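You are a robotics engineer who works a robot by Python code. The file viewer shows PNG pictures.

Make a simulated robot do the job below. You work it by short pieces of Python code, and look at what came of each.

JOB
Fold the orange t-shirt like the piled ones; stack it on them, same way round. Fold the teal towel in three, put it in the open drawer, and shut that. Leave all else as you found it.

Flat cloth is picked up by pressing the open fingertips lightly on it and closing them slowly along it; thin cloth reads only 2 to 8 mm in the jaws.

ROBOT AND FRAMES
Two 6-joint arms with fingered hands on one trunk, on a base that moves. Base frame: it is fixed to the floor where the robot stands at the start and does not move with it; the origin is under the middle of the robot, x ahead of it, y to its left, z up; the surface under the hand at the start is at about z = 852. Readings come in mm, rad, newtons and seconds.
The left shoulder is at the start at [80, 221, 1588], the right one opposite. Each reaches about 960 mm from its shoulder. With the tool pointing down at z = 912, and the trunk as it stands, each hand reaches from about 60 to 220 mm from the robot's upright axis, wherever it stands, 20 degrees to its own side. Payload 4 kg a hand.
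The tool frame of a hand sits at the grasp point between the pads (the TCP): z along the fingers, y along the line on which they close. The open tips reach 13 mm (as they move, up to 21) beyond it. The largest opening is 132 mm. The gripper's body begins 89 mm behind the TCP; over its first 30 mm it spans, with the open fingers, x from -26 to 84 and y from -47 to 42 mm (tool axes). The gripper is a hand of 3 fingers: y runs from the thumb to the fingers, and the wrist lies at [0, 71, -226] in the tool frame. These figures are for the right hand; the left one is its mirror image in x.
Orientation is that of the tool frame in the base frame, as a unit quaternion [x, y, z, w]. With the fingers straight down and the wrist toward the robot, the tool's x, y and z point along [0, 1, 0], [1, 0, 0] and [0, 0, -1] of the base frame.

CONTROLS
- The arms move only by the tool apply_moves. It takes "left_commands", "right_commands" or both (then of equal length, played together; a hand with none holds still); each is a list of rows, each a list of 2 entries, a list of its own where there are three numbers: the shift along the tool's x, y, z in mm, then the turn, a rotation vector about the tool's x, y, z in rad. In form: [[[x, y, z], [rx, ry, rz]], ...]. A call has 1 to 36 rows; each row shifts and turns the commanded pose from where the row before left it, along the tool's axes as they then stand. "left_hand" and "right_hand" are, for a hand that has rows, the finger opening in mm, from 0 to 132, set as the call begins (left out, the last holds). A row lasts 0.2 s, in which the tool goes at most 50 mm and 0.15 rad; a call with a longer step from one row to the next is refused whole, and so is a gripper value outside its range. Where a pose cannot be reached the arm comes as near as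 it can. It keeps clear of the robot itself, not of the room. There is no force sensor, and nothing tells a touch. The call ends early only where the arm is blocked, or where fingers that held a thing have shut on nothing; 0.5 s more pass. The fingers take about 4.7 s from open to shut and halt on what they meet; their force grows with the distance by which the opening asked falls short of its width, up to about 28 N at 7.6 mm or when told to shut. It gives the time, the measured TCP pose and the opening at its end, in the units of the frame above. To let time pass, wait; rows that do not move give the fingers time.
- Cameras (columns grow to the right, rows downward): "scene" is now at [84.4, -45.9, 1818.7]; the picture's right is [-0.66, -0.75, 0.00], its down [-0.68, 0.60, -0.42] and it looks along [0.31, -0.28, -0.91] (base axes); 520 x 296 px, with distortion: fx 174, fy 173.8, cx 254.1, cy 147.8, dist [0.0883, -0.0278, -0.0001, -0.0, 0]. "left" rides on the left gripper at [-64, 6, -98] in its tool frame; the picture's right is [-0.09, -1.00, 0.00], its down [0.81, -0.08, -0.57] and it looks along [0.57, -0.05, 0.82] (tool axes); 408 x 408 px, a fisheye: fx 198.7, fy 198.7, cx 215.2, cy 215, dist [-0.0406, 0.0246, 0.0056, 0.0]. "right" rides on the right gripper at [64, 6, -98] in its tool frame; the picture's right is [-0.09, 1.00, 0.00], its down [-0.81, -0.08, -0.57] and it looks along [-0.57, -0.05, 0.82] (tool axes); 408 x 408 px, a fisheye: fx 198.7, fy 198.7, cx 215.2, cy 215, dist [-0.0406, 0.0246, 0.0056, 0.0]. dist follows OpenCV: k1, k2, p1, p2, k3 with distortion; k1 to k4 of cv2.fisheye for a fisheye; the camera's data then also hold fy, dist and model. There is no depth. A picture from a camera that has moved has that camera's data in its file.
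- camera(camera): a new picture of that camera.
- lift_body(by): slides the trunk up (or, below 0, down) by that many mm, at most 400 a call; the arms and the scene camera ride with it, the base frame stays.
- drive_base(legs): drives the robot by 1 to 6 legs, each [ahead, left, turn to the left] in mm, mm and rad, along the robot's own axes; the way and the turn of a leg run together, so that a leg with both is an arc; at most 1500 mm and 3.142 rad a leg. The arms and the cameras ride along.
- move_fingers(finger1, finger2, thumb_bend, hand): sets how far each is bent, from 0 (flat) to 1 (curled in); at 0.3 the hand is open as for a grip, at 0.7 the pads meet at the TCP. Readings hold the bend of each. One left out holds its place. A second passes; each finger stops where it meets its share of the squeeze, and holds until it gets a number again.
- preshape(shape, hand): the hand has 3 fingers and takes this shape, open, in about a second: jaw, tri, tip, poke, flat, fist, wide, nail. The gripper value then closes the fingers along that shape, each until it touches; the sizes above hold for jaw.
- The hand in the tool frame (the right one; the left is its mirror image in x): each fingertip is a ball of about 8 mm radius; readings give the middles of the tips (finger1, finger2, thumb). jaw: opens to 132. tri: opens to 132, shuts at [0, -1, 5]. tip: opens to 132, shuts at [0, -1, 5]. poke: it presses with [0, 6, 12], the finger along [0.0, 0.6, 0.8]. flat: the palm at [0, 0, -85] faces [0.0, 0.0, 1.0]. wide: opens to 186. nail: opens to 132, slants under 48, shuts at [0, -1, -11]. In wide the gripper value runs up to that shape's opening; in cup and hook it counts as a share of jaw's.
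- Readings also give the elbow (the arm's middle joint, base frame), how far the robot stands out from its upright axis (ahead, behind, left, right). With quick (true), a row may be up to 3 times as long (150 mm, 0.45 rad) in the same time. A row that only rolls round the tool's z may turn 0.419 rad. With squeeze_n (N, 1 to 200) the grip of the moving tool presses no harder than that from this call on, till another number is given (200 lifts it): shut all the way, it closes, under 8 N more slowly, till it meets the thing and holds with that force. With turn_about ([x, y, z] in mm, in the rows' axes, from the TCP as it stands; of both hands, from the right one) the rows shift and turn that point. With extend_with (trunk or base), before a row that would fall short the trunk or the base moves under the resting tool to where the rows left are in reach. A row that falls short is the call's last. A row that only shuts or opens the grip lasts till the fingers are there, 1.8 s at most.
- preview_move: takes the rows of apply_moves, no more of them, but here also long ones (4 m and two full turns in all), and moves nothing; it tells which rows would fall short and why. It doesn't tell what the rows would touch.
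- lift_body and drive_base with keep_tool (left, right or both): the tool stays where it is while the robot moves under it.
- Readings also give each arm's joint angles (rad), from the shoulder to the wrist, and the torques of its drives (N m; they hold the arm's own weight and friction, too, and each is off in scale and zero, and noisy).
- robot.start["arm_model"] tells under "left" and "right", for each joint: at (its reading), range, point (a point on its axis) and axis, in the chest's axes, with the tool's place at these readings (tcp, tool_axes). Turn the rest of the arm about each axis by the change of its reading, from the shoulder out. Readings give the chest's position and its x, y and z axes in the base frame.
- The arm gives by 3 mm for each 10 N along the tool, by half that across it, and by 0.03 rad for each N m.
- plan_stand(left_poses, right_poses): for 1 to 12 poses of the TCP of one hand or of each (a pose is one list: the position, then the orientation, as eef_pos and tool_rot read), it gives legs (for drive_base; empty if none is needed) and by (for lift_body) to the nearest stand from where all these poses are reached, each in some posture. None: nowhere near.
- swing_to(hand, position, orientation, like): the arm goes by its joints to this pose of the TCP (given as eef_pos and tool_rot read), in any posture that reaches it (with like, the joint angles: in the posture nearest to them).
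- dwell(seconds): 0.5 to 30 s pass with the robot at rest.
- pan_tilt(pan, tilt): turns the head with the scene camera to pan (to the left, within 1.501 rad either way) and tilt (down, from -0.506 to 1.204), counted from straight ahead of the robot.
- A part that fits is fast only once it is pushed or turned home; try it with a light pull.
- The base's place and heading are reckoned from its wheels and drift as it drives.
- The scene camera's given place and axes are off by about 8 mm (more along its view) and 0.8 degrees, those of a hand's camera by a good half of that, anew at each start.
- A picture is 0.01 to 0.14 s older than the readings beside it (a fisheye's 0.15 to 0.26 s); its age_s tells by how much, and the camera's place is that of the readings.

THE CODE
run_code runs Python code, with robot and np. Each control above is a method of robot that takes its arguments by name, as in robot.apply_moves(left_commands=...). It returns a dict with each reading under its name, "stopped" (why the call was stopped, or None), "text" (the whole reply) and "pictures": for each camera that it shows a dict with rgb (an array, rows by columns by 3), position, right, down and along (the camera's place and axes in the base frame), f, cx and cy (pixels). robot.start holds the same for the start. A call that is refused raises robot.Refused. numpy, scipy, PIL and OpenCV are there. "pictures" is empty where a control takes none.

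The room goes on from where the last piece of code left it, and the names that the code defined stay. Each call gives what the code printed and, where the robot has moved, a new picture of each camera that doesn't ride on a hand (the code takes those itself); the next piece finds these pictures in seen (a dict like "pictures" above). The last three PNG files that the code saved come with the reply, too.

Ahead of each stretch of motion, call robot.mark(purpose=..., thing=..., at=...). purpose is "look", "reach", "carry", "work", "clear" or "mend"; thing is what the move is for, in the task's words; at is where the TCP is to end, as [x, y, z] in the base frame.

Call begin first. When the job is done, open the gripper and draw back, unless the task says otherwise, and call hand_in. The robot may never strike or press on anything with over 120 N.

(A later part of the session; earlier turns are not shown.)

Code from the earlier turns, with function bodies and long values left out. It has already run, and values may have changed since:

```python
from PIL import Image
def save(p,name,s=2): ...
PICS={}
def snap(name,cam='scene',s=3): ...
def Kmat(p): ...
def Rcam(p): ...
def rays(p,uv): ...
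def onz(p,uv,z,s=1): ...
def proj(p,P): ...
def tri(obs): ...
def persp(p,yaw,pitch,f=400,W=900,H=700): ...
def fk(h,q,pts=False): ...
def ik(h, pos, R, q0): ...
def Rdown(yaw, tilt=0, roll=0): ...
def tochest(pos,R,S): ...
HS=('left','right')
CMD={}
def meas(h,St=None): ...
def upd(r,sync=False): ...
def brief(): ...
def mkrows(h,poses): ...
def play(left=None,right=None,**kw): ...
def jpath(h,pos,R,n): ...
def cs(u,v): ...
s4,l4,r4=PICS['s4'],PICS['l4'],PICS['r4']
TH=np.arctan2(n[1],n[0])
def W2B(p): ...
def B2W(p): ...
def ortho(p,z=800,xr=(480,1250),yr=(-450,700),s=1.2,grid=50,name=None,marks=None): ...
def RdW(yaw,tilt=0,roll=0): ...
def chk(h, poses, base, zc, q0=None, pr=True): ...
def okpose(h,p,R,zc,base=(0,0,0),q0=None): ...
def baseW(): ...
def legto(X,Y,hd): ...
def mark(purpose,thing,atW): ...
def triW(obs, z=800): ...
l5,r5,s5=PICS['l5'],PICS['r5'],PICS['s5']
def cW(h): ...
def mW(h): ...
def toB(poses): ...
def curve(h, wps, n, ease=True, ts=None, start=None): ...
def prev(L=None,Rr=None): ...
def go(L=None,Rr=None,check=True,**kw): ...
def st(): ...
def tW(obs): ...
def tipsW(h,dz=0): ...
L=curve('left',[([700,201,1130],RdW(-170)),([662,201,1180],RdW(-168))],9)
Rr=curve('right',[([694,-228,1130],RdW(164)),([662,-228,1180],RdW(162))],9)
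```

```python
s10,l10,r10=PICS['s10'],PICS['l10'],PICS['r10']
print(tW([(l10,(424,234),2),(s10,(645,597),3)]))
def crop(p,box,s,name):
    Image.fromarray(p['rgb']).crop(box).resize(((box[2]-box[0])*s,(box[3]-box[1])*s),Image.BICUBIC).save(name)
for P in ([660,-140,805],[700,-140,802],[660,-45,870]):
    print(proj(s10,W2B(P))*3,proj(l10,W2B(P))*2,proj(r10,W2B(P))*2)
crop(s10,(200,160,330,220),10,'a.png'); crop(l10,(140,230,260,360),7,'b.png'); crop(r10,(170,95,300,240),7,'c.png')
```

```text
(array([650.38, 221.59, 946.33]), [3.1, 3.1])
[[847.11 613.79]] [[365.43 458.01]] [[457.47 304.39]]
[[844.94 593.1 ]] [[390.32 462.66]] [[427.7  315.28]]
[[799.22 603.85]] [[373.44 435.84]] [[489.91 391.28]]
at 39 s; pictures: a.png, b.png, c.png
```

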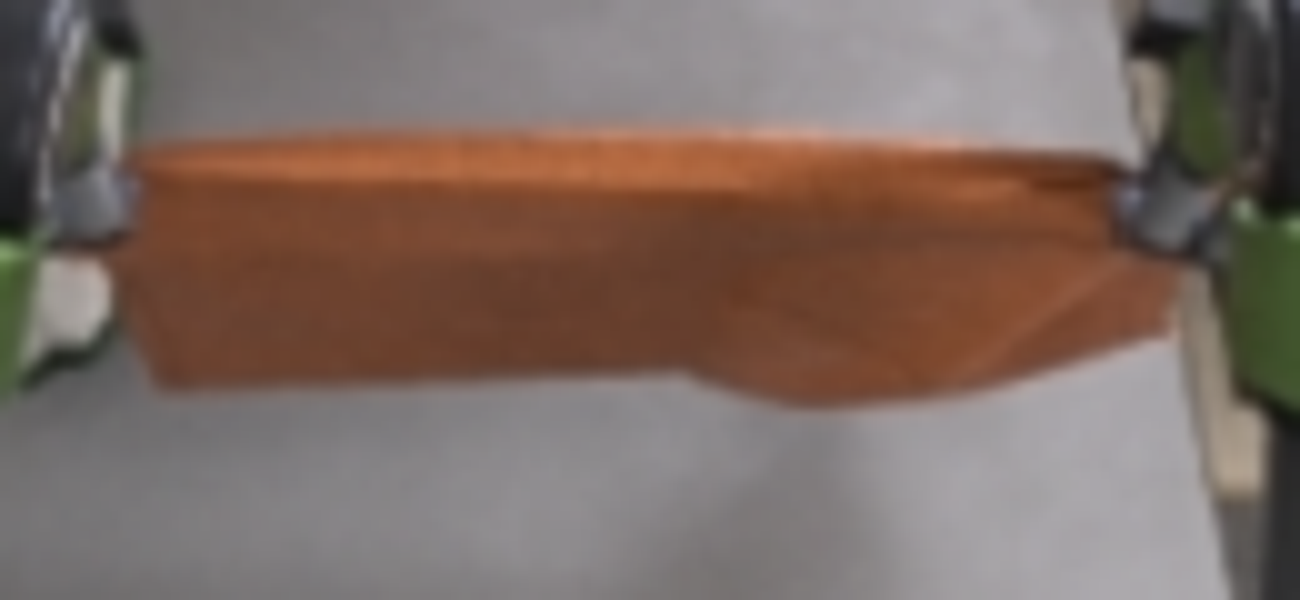

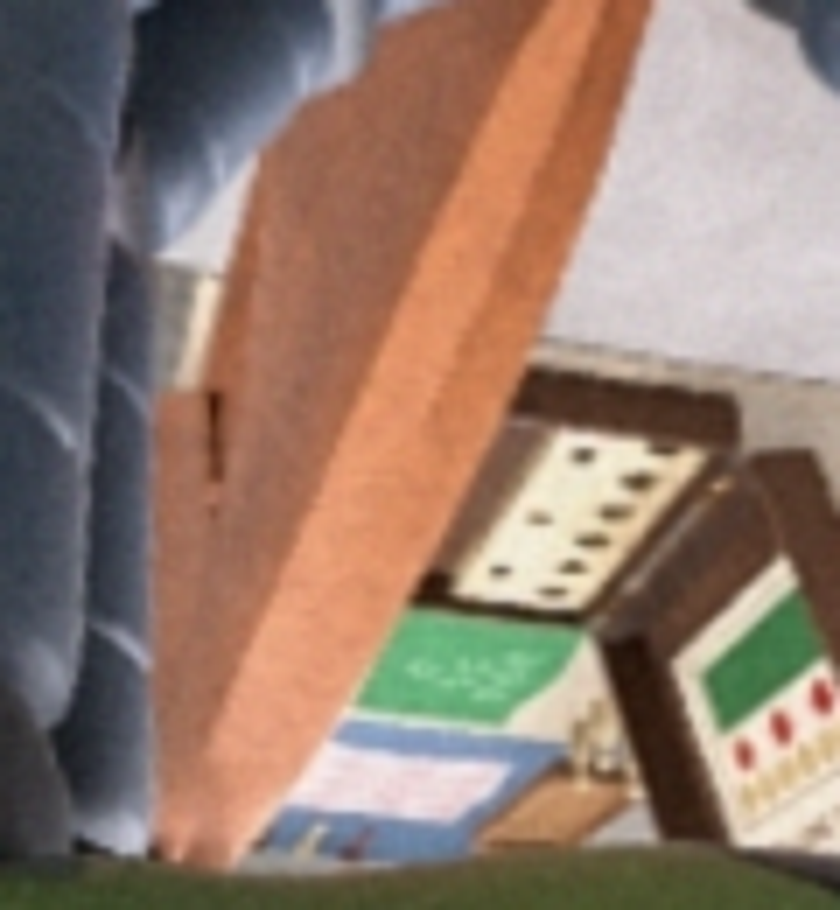

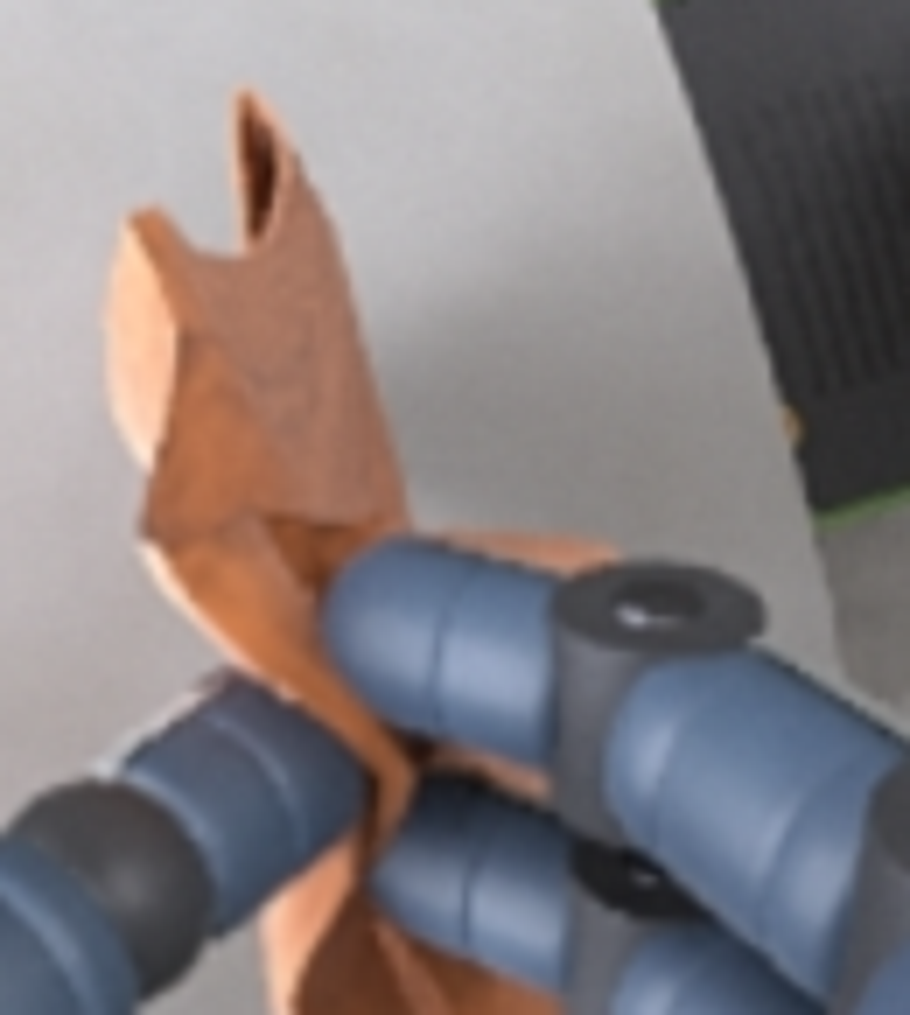

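```python
pts=[(668,1156),(700,1134),(770,1092),(852,1012)]
L=curve('left',[([x,201,z],RdW(-168-1*i)) for i,(x,z) in enumerate(pts)],9)
Rr=curve('right',[([x,-228,z],RdW(162)) for i,(x,z) in enumerate(pts)],9)
for zc in (1330,1310):
    chk('left',[L[-1],([1055,201,820],RdW(-172,8))],baseW(),zc); chk('right',[Rr[-1],([1055,-228,820],RdW(164,8))],baseW(),zc)
mark('work','orange t-shirt',[1055,201,820])
go(L,Rr); st()
snap('l11','left'); snap('r11','right'); snap('s11')
```

```text
left [ 852.  201. 1012.] [-0.13  0.39  2.05 -0.19 -1.77 -2.96] e 0.0 elbow [537. 222. 998.] wrist [ 782.  190. 1238.]
left [1055  201  820] [-0.07  0.95  0.46 -0.15 -0.87 -2.86] e 0.0 elbow [ 686.  220. 1143.] wrist [1017.  196. 1053.]
right [ 852. -228. 1012.] [ 0.02  0.39  2.05 -0.19 -1.77 -2.95] e 0.0 elbow [ 537. -201.  999.] wrist [ 785. -206. 1238.]
right [1055 -228  820] [ 0.03  0.96  0.43 -0.17 -0.86 -2.82] e 0.0 elbow [ 688. -207. 1149.] wrist [1018. -217. 1053.]
left [ 852.  201. 1012.] [-0.13  0.43  2.07 -0.19 -1.82 -2.97] e 0.0 elbow [550. 220. 986.] wrist [ 782.  190. 1238.]
left [1055  201  820] [-0.07  0.91  0.6  -0.14 -0.97 -2.88] e 0.0 elbow [ 679.  221. 1112.] wrist [1017.  196. 1053.]
right [ 852. -228. 1012.] [ 0.02  0.43  2.07 -0.19 -1.82 -2.96] e 0.0 elbow [ 550. -201.  986.] wrist [ 785. -206. 1238.]
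right [1055 -228  820] [ 0.03  0.92  0.58 -0.16 -0.96 -2.84] e 0.0 elbow [ 680. -207. 1115.] wrist [1018. -217. 1053.]
preview [(35.8, 0.011), (35.8, 0.0)] every row is in reach
left W [ 849.74  200.41 1014.  ] err [-2.26 -0.59  2.  ] roterr 0.006 w 0.0 tips [[-11.7, 5.9, 5.0], [12.4, 4.7, 4.7], [0.3, -7.8, 4.5]] tip z [1000.94 1001.34 1001.51] 
   q [-0.13  0.09  1.66 -0.21 -1.08 -2.82] tq [ 0.42  9.1   5.72 -0.52  0.42 -0.34]
right W [ 849.54 -227.72 1013.4 ] err [-2.46  0.28  1.4 ] roterr 0.006 w 0.0 tips [[11.7, 5.4, 4.7], [-11.4, 6.6, 5.3], [-0.1, -7.8, 4.2]] tip z [1000.7  1000.17 1001.16] 
   q [ 0.02  0.09  1.66 -0.21 -1.08 -2.81] tq [-0.72 10.26  7.79 -0.68  0.56 -0.07]
t 41.9 base [283.08  21.95  -0.2 ] chest z 1587.4 stopped None
at 43 s; pictures: scene, l11.png, r11.png, s11.png
```

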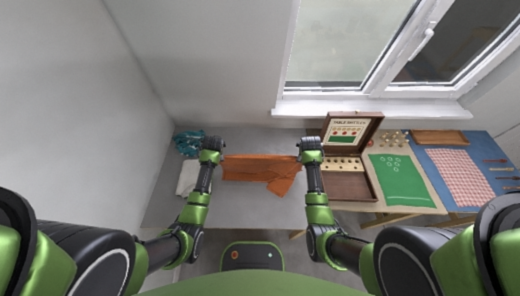

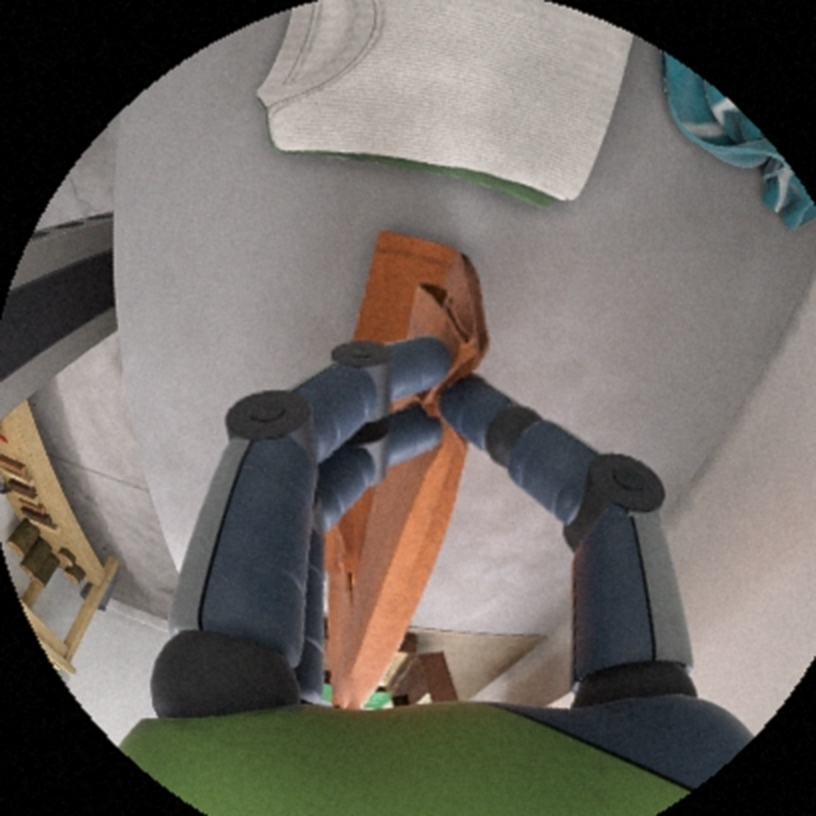

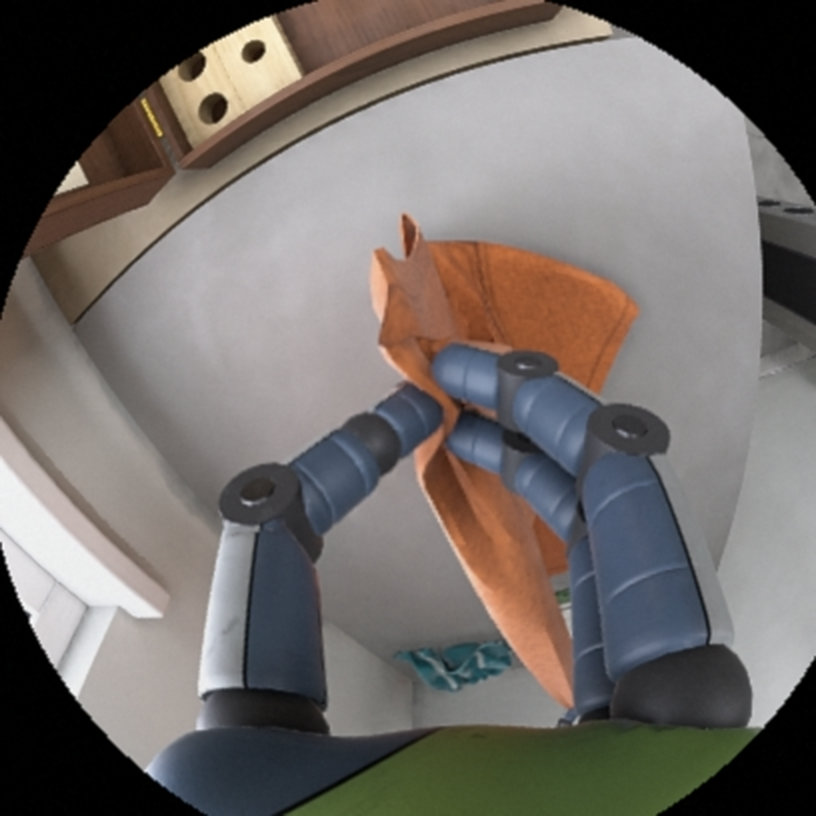

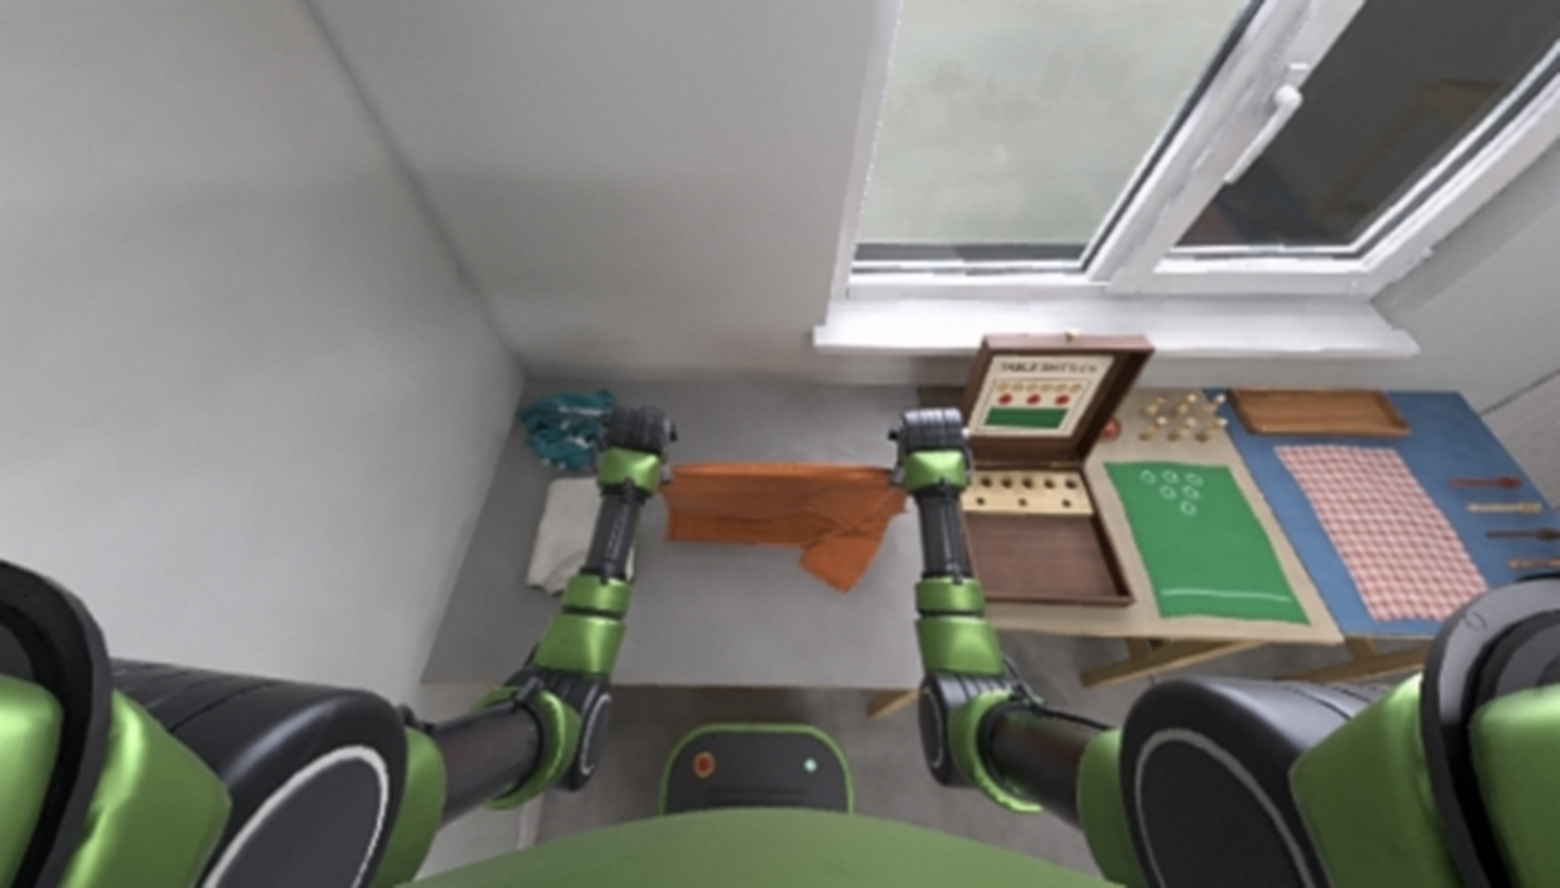

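```python
old={h:CMD[h] for h in HS}
upd(robot.lift_body(by=-277,keep_tool='both'),True)
print([meas(h)[0]-old[h][0] for h in HS]); st()
snap('l12','left'); snap('r12','right'); p=snap('s12')
ortho(p,803,(560,1200),(-380,420),1.5,name='a.png')
```

```text
[array([2.53, 0.18, 2.  ]), array([ 1.86, -1.21,  1.6 ])]
left W [ 849.64  200.07 1014.  ] err [0. 0. 0.] roterr 0.0 w 0.0 tips [[-11.7, 5.9, 5.0], [12.4, 4.7, 4.7], [0.3, -7.8, 4.5]] tip z [1000.95 1001.32 1001.52] 
   q [-0.13  0.41  2.11 -0.19 -1.84 -2.96] tq [ 0.32 13.32  3.52 -0.34  0.5  -0.27]
right W [ 849.86 -227.41 1013.6 ] err [0. 0. 0.] roterr 0.0 w 0.0 tips [[11.7, 5.4, 4.7], [-11.4, 6.6, 5.3], [-0.1, -7.8, 4.2]] tip z [1000.87 1000.36 1001.38] 
   q [ 0.02  0.41  2.11 -0.19 -1.84 -2.96] tq [-0.79 13.93  4.63 -0.42  0.52 -0.05]
t 47.7 base [283.08  21.95  -0.2 ] chest z 1312.0 stopped None
at 48 s; pictures: scene, r12.png, s12.png, a.png
```

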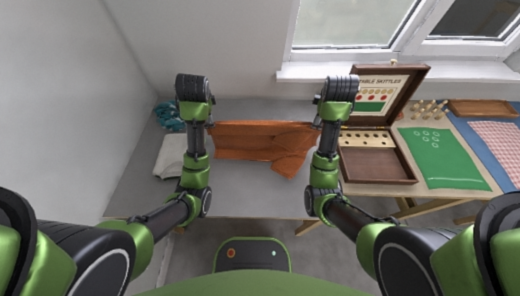

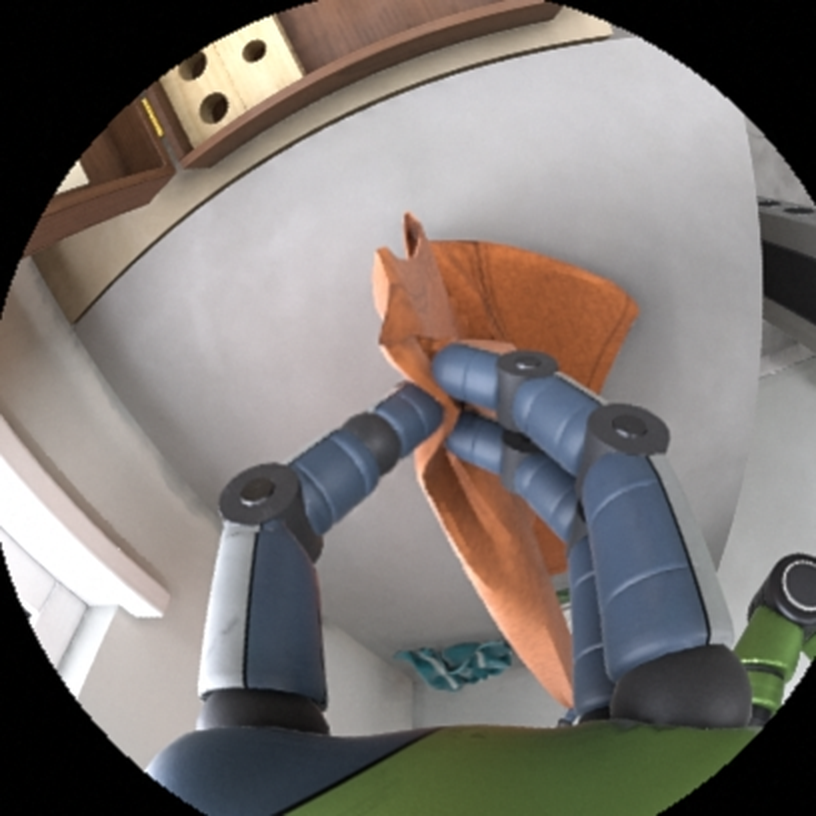

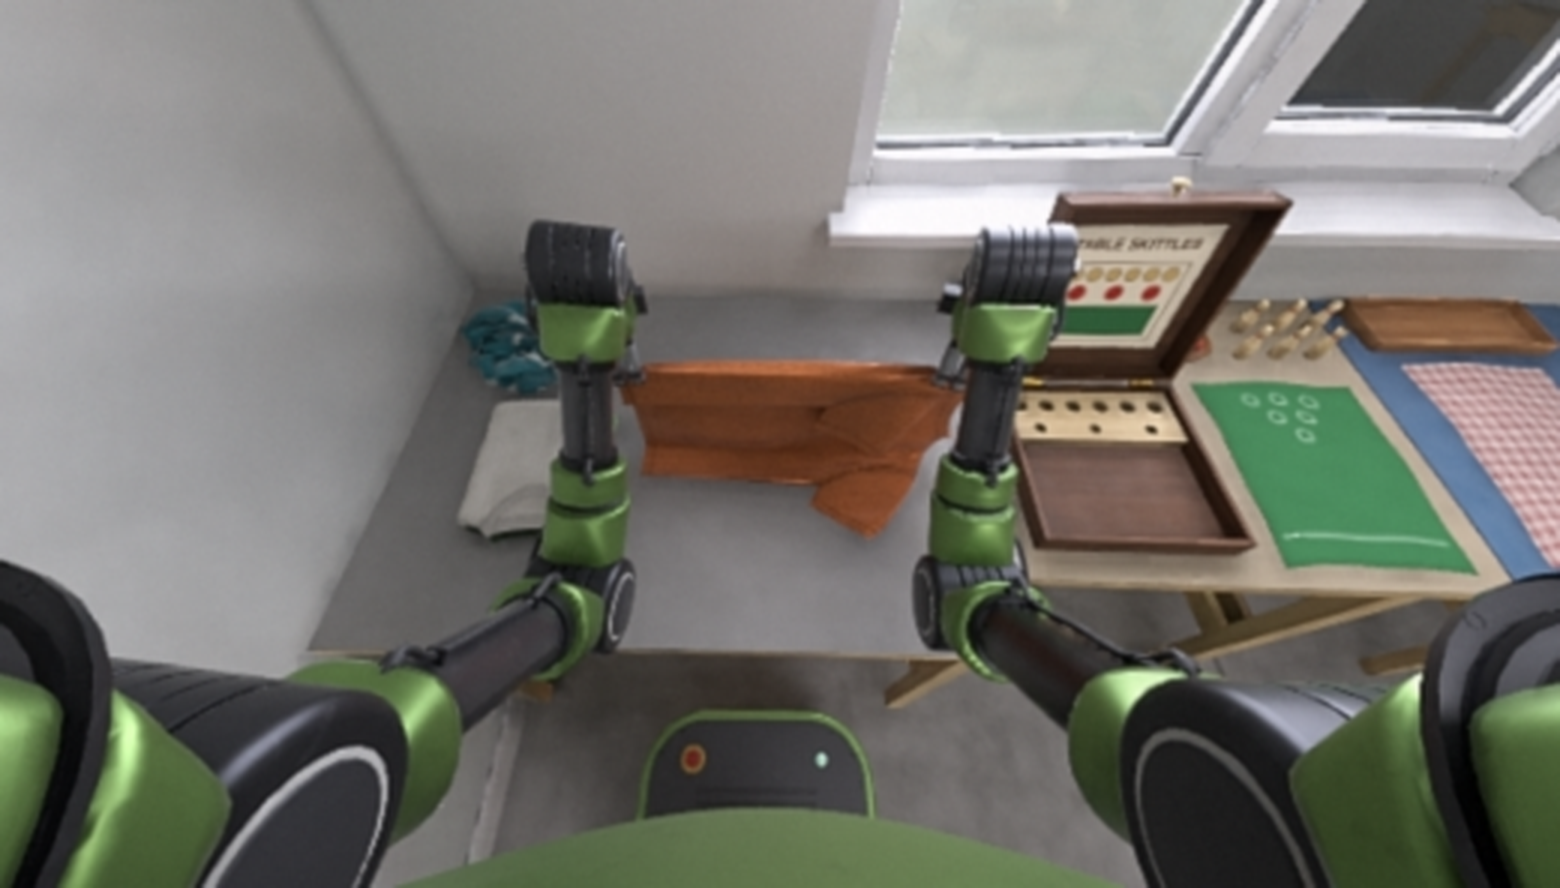

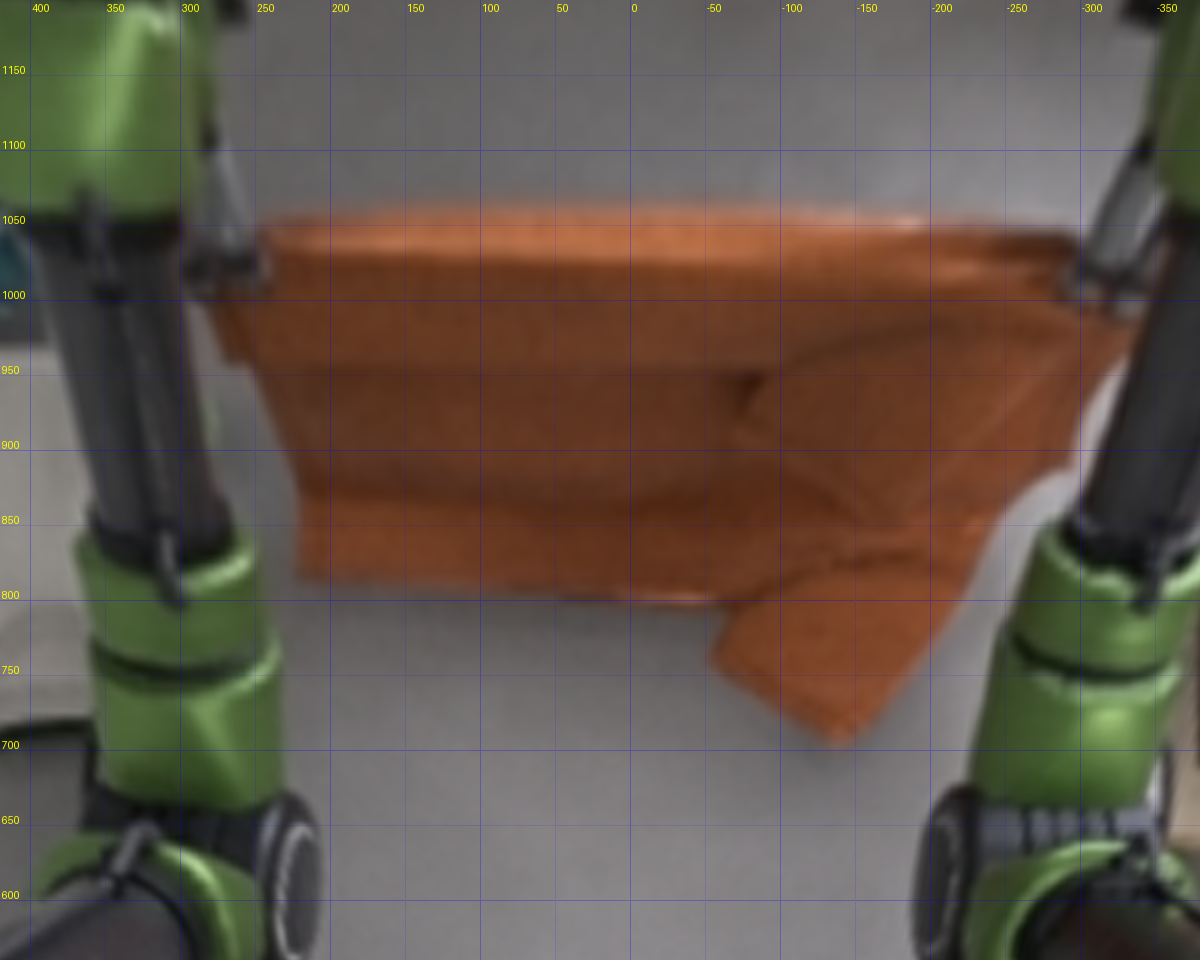

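```python
s11,s12=PICS['s11'],PICS['s12']
print('sill',tW([(s12,(829,234),3),(s11,(812,341),3),(s4,(818,260),3)]))
print('lid',tW([(s12,(1055,203),3),(s11,(985,343),3),(s4,(965,247),3)]))
L=curve('left',[([960,200,915],RdW(-171,4)),([1035,200,842],RdW(-172,8)),([1058,200,821],RdW(-172,8))],12)
Rr=curve('right',[([960,-228,915],RdW(163,4)),([1035,-228,842],RdW(165,8)),([1058,-228,821],RdW(165,8))],12)
prev(L,Rr)
```

```text
sill (array([1239.27,  -95.52,  943.42]), [3.7, 4.9, 1.2])
lid (array([1088.17, -391.09, 1095.15]), [2.6, 2.4, 2.3])
preview [(29.5, 0.02), (29.5, 0.021)] every row is in reach
at 48 s; pictures: scene
```

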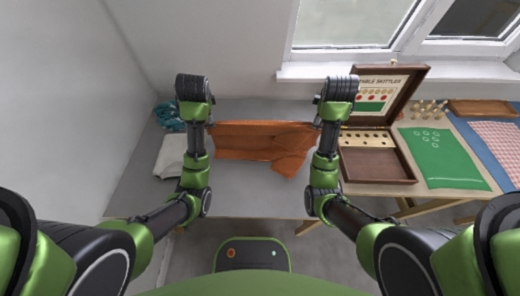

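```python
go(L,Rr,check=False); st()
snap('l13','left'); snap('r13','right'); p=snap('s13')
ortho(p,803,(560,1200),(-380,420),1.5,name='a.png')
save(PICS['l13'],'b.png'); save(PICS['r13'],'c.png')
```

```text
left W [1058.37  199.44  821.2 ] err [ 0.37 -0.56  0.2 ] roterr 0.002 w 0.0 tips [[-11.7, 5.9, 5.0], [12.4, 4.7, 4.7], [-0.2, -8.3, 3.4]] tip z [809.07 809.17 808.69] 
   q [-0.07  0.87  0.69 -0.14 -1.01 -2.89] tq [ 1.08 21.94  5.97 -0.32  0.39 -0.29]
right W [1058.58 -228.67  821.4 ] err [ 0.58 -0.67  0.4 ] roterr 0.007 w 0.0 tips [[11.7, 5.4, 4.7], [-11.4, 6.6, 5.3], [-0.1, -7.8, 4.2]] tip z [809.51 808.99 808.19] 
   q [ 0.03  0.87  0.69 -0.15 -1.01 -2.86] tq [-0.37 21.57  6.94 -0.56  0.43 -0.04]
t 50.7 base [283.08  21.95  -0.2 ] chest z 1312.0 stopped None
at 51 s; pictures: scene, a.png, b.png, c.png
```

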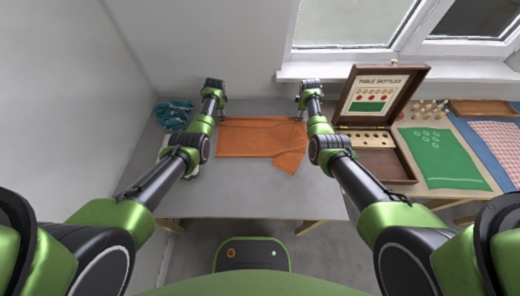

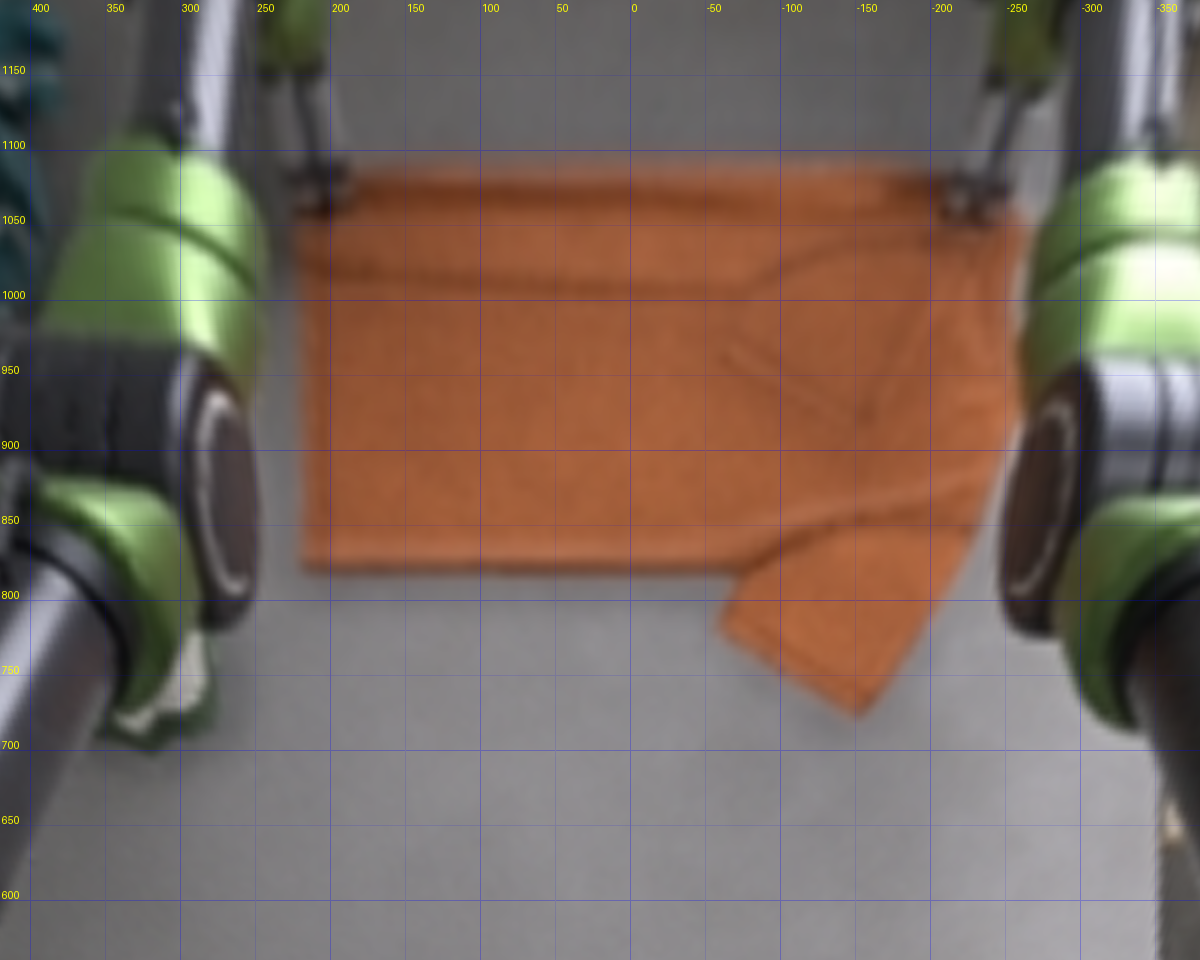

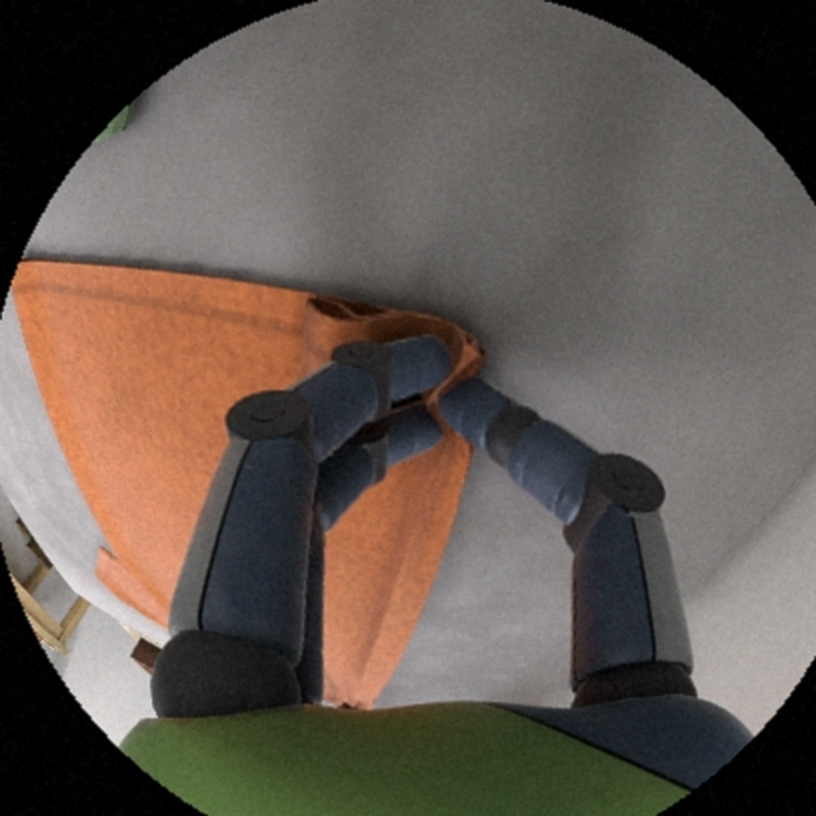

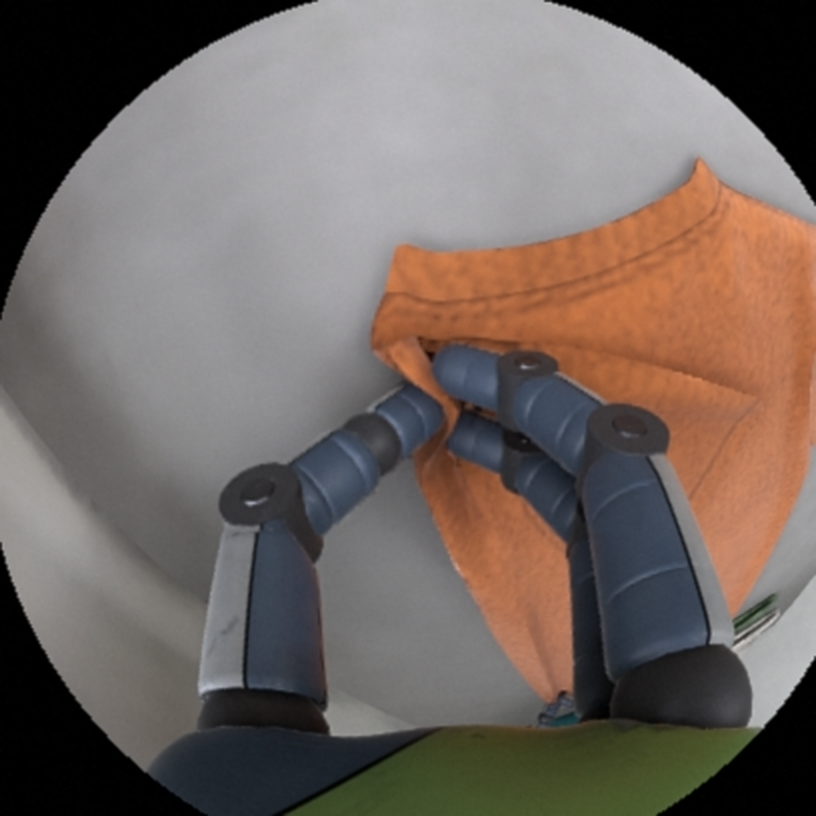

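```python
mark('clear','orange t-shirt',[900,200,930])
L=curve('left',[([1072,200,826],RdW(-172,8))],5,ease=False)
Rr=curve('right',[([1072,-228,826],RdW(165,8))],5,ease=False)
L+=curve('left',[([1066,202,875],RdW(-172,6)),([960,215,935],RdW(-170,0)),([870,230,935],RdW(-170,0))],11,start=L[-1])
Rr+=curve('right',[([1066,-228,875],RdW(165,6)),([960,-228,935],RdW(163,0)),([850,-228,935],RdW(160,0))],11,start=Rr[-1])
go(L,Rr,left_hand=36,right_hand=36); st()
snap('l14','left'); snap('r14','right'); p=snap('s14')
ortho(p,803,(660,1150),(-340,300),2,name='a.png')
ortho(PICS['l14'],803,(660,1150),(-340,300),2,name='b.png'); ortho(PICS['r14'],803,(660,1150),(-340,300),2,name='c.png')
```

```text
preview [(34.9, 0.027), (36.3, 0.029)] every row is in reach
left W [869.97 230.06 935.4 ] err [-0.03  0.06  0.4 ] roterr 0.003 w 37.1 tips [[-12.7, 26.0, 5.8], [12.0, 26.5, 5.4], [0.1, -26.8, 4.3]] tip z [921.64 921.97 923.09] 
   q [-0.06  0.31  1.98 -0.15 -1.6  -2.97] tq [ 1.02 12.77  4.87  0.06  0.41 -0.38]
right W [ 849.31 -228.63  935.4 ] err [-0.69 -0.63  0.4 ] roterr 0.002 w 35.9 tips [[11.8, 27.2, 4.7], [-11.7, 25.9, 4.3], [0.4, -26.3, 4.4]] tip z [922.66 923.04 923.05] 
   q [ 0.01  0.27  2.04 -0.22 -1.63 -2.89] tq [-1.43 12.57  5.92 -0.27  0.34  0.04]
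t 54.4 base [283.08  21.95  -0.2 ] chest z 1312.0 stopped None
at 54 s; pictures: scene, a.png, b.png, c.png
```

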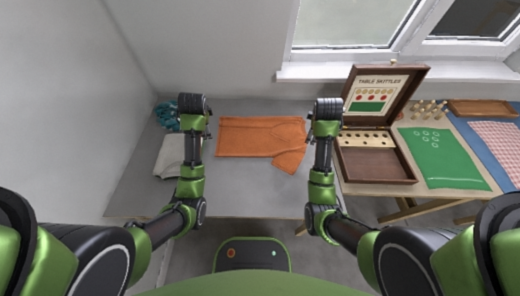

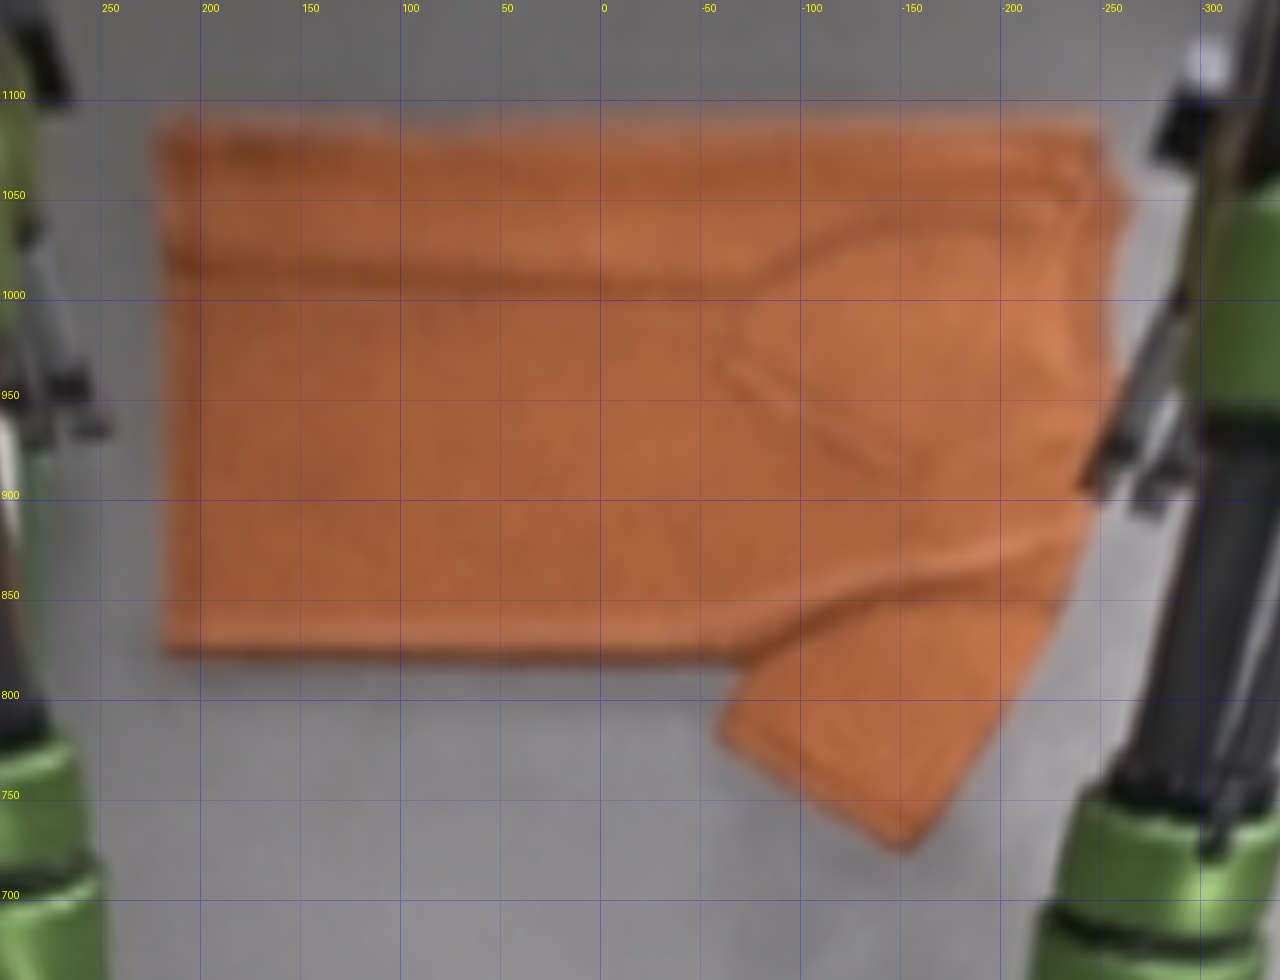

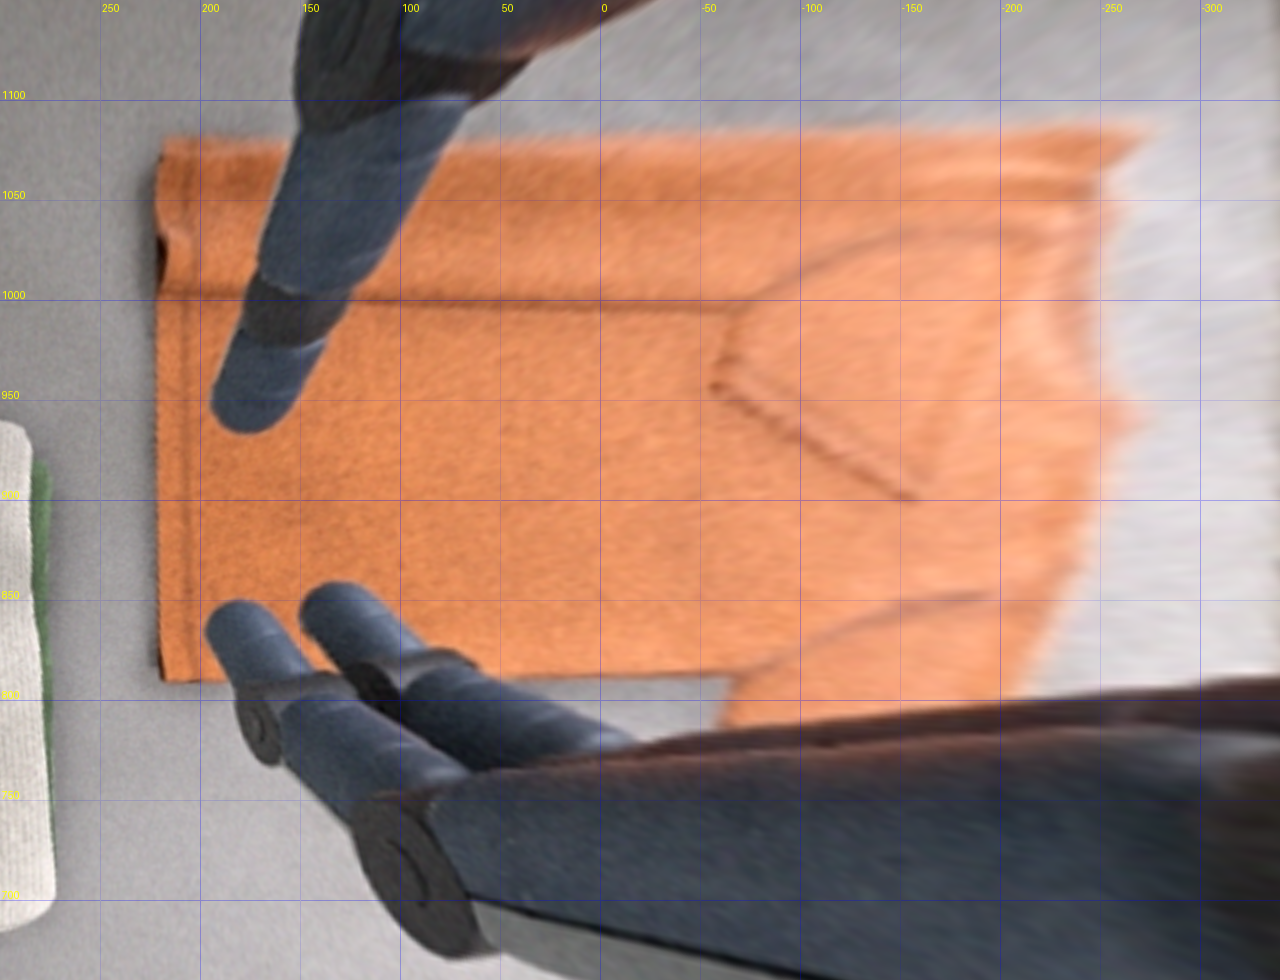

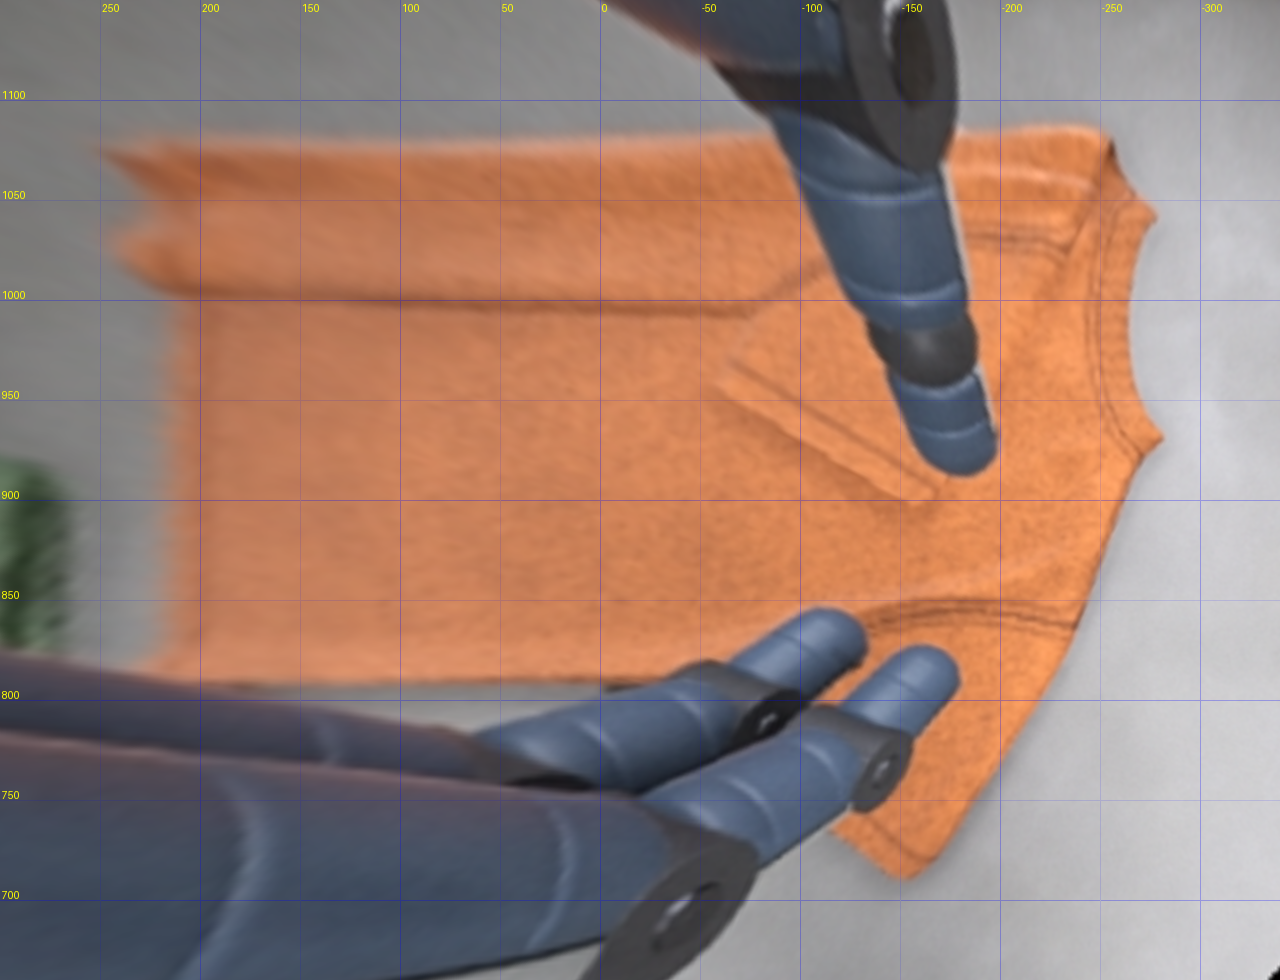

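```python
l14,r14=PICS['l14'],PICS['r14']
Image.fromarray(persp(l14,TH+np.radians(-150),0.3,400,900,800)).save('a.png')
Image.fromarray(persp(r14,TH+np.radians(140),0.3,400,900,800)).save('b.png')
print(B2W(onz(l5,[(335,160),(483,97)],263,3)),B2W(onz(l10,[(248,283),(258,196)],263,2)))
print(B2W(onz(l10,[(0,445),(0,330),(0,268)],950,2)),B2W(l10['position']))
```

```text
[[218.25 -98.83 263.  ]
 [226.19 146.73 263.  ]] [[225.29 -96.73 263.  ]
 [213.24 150.49 263.  ]]
[[ -48.1  -226.12  950.  ]
 [  86.7    29.17  950.  ]
 [ 118.04  121.78  950.  ]] [ 640.41  263.55 1278.5 ]
at 54 s; pictures: a.png, b.png
```

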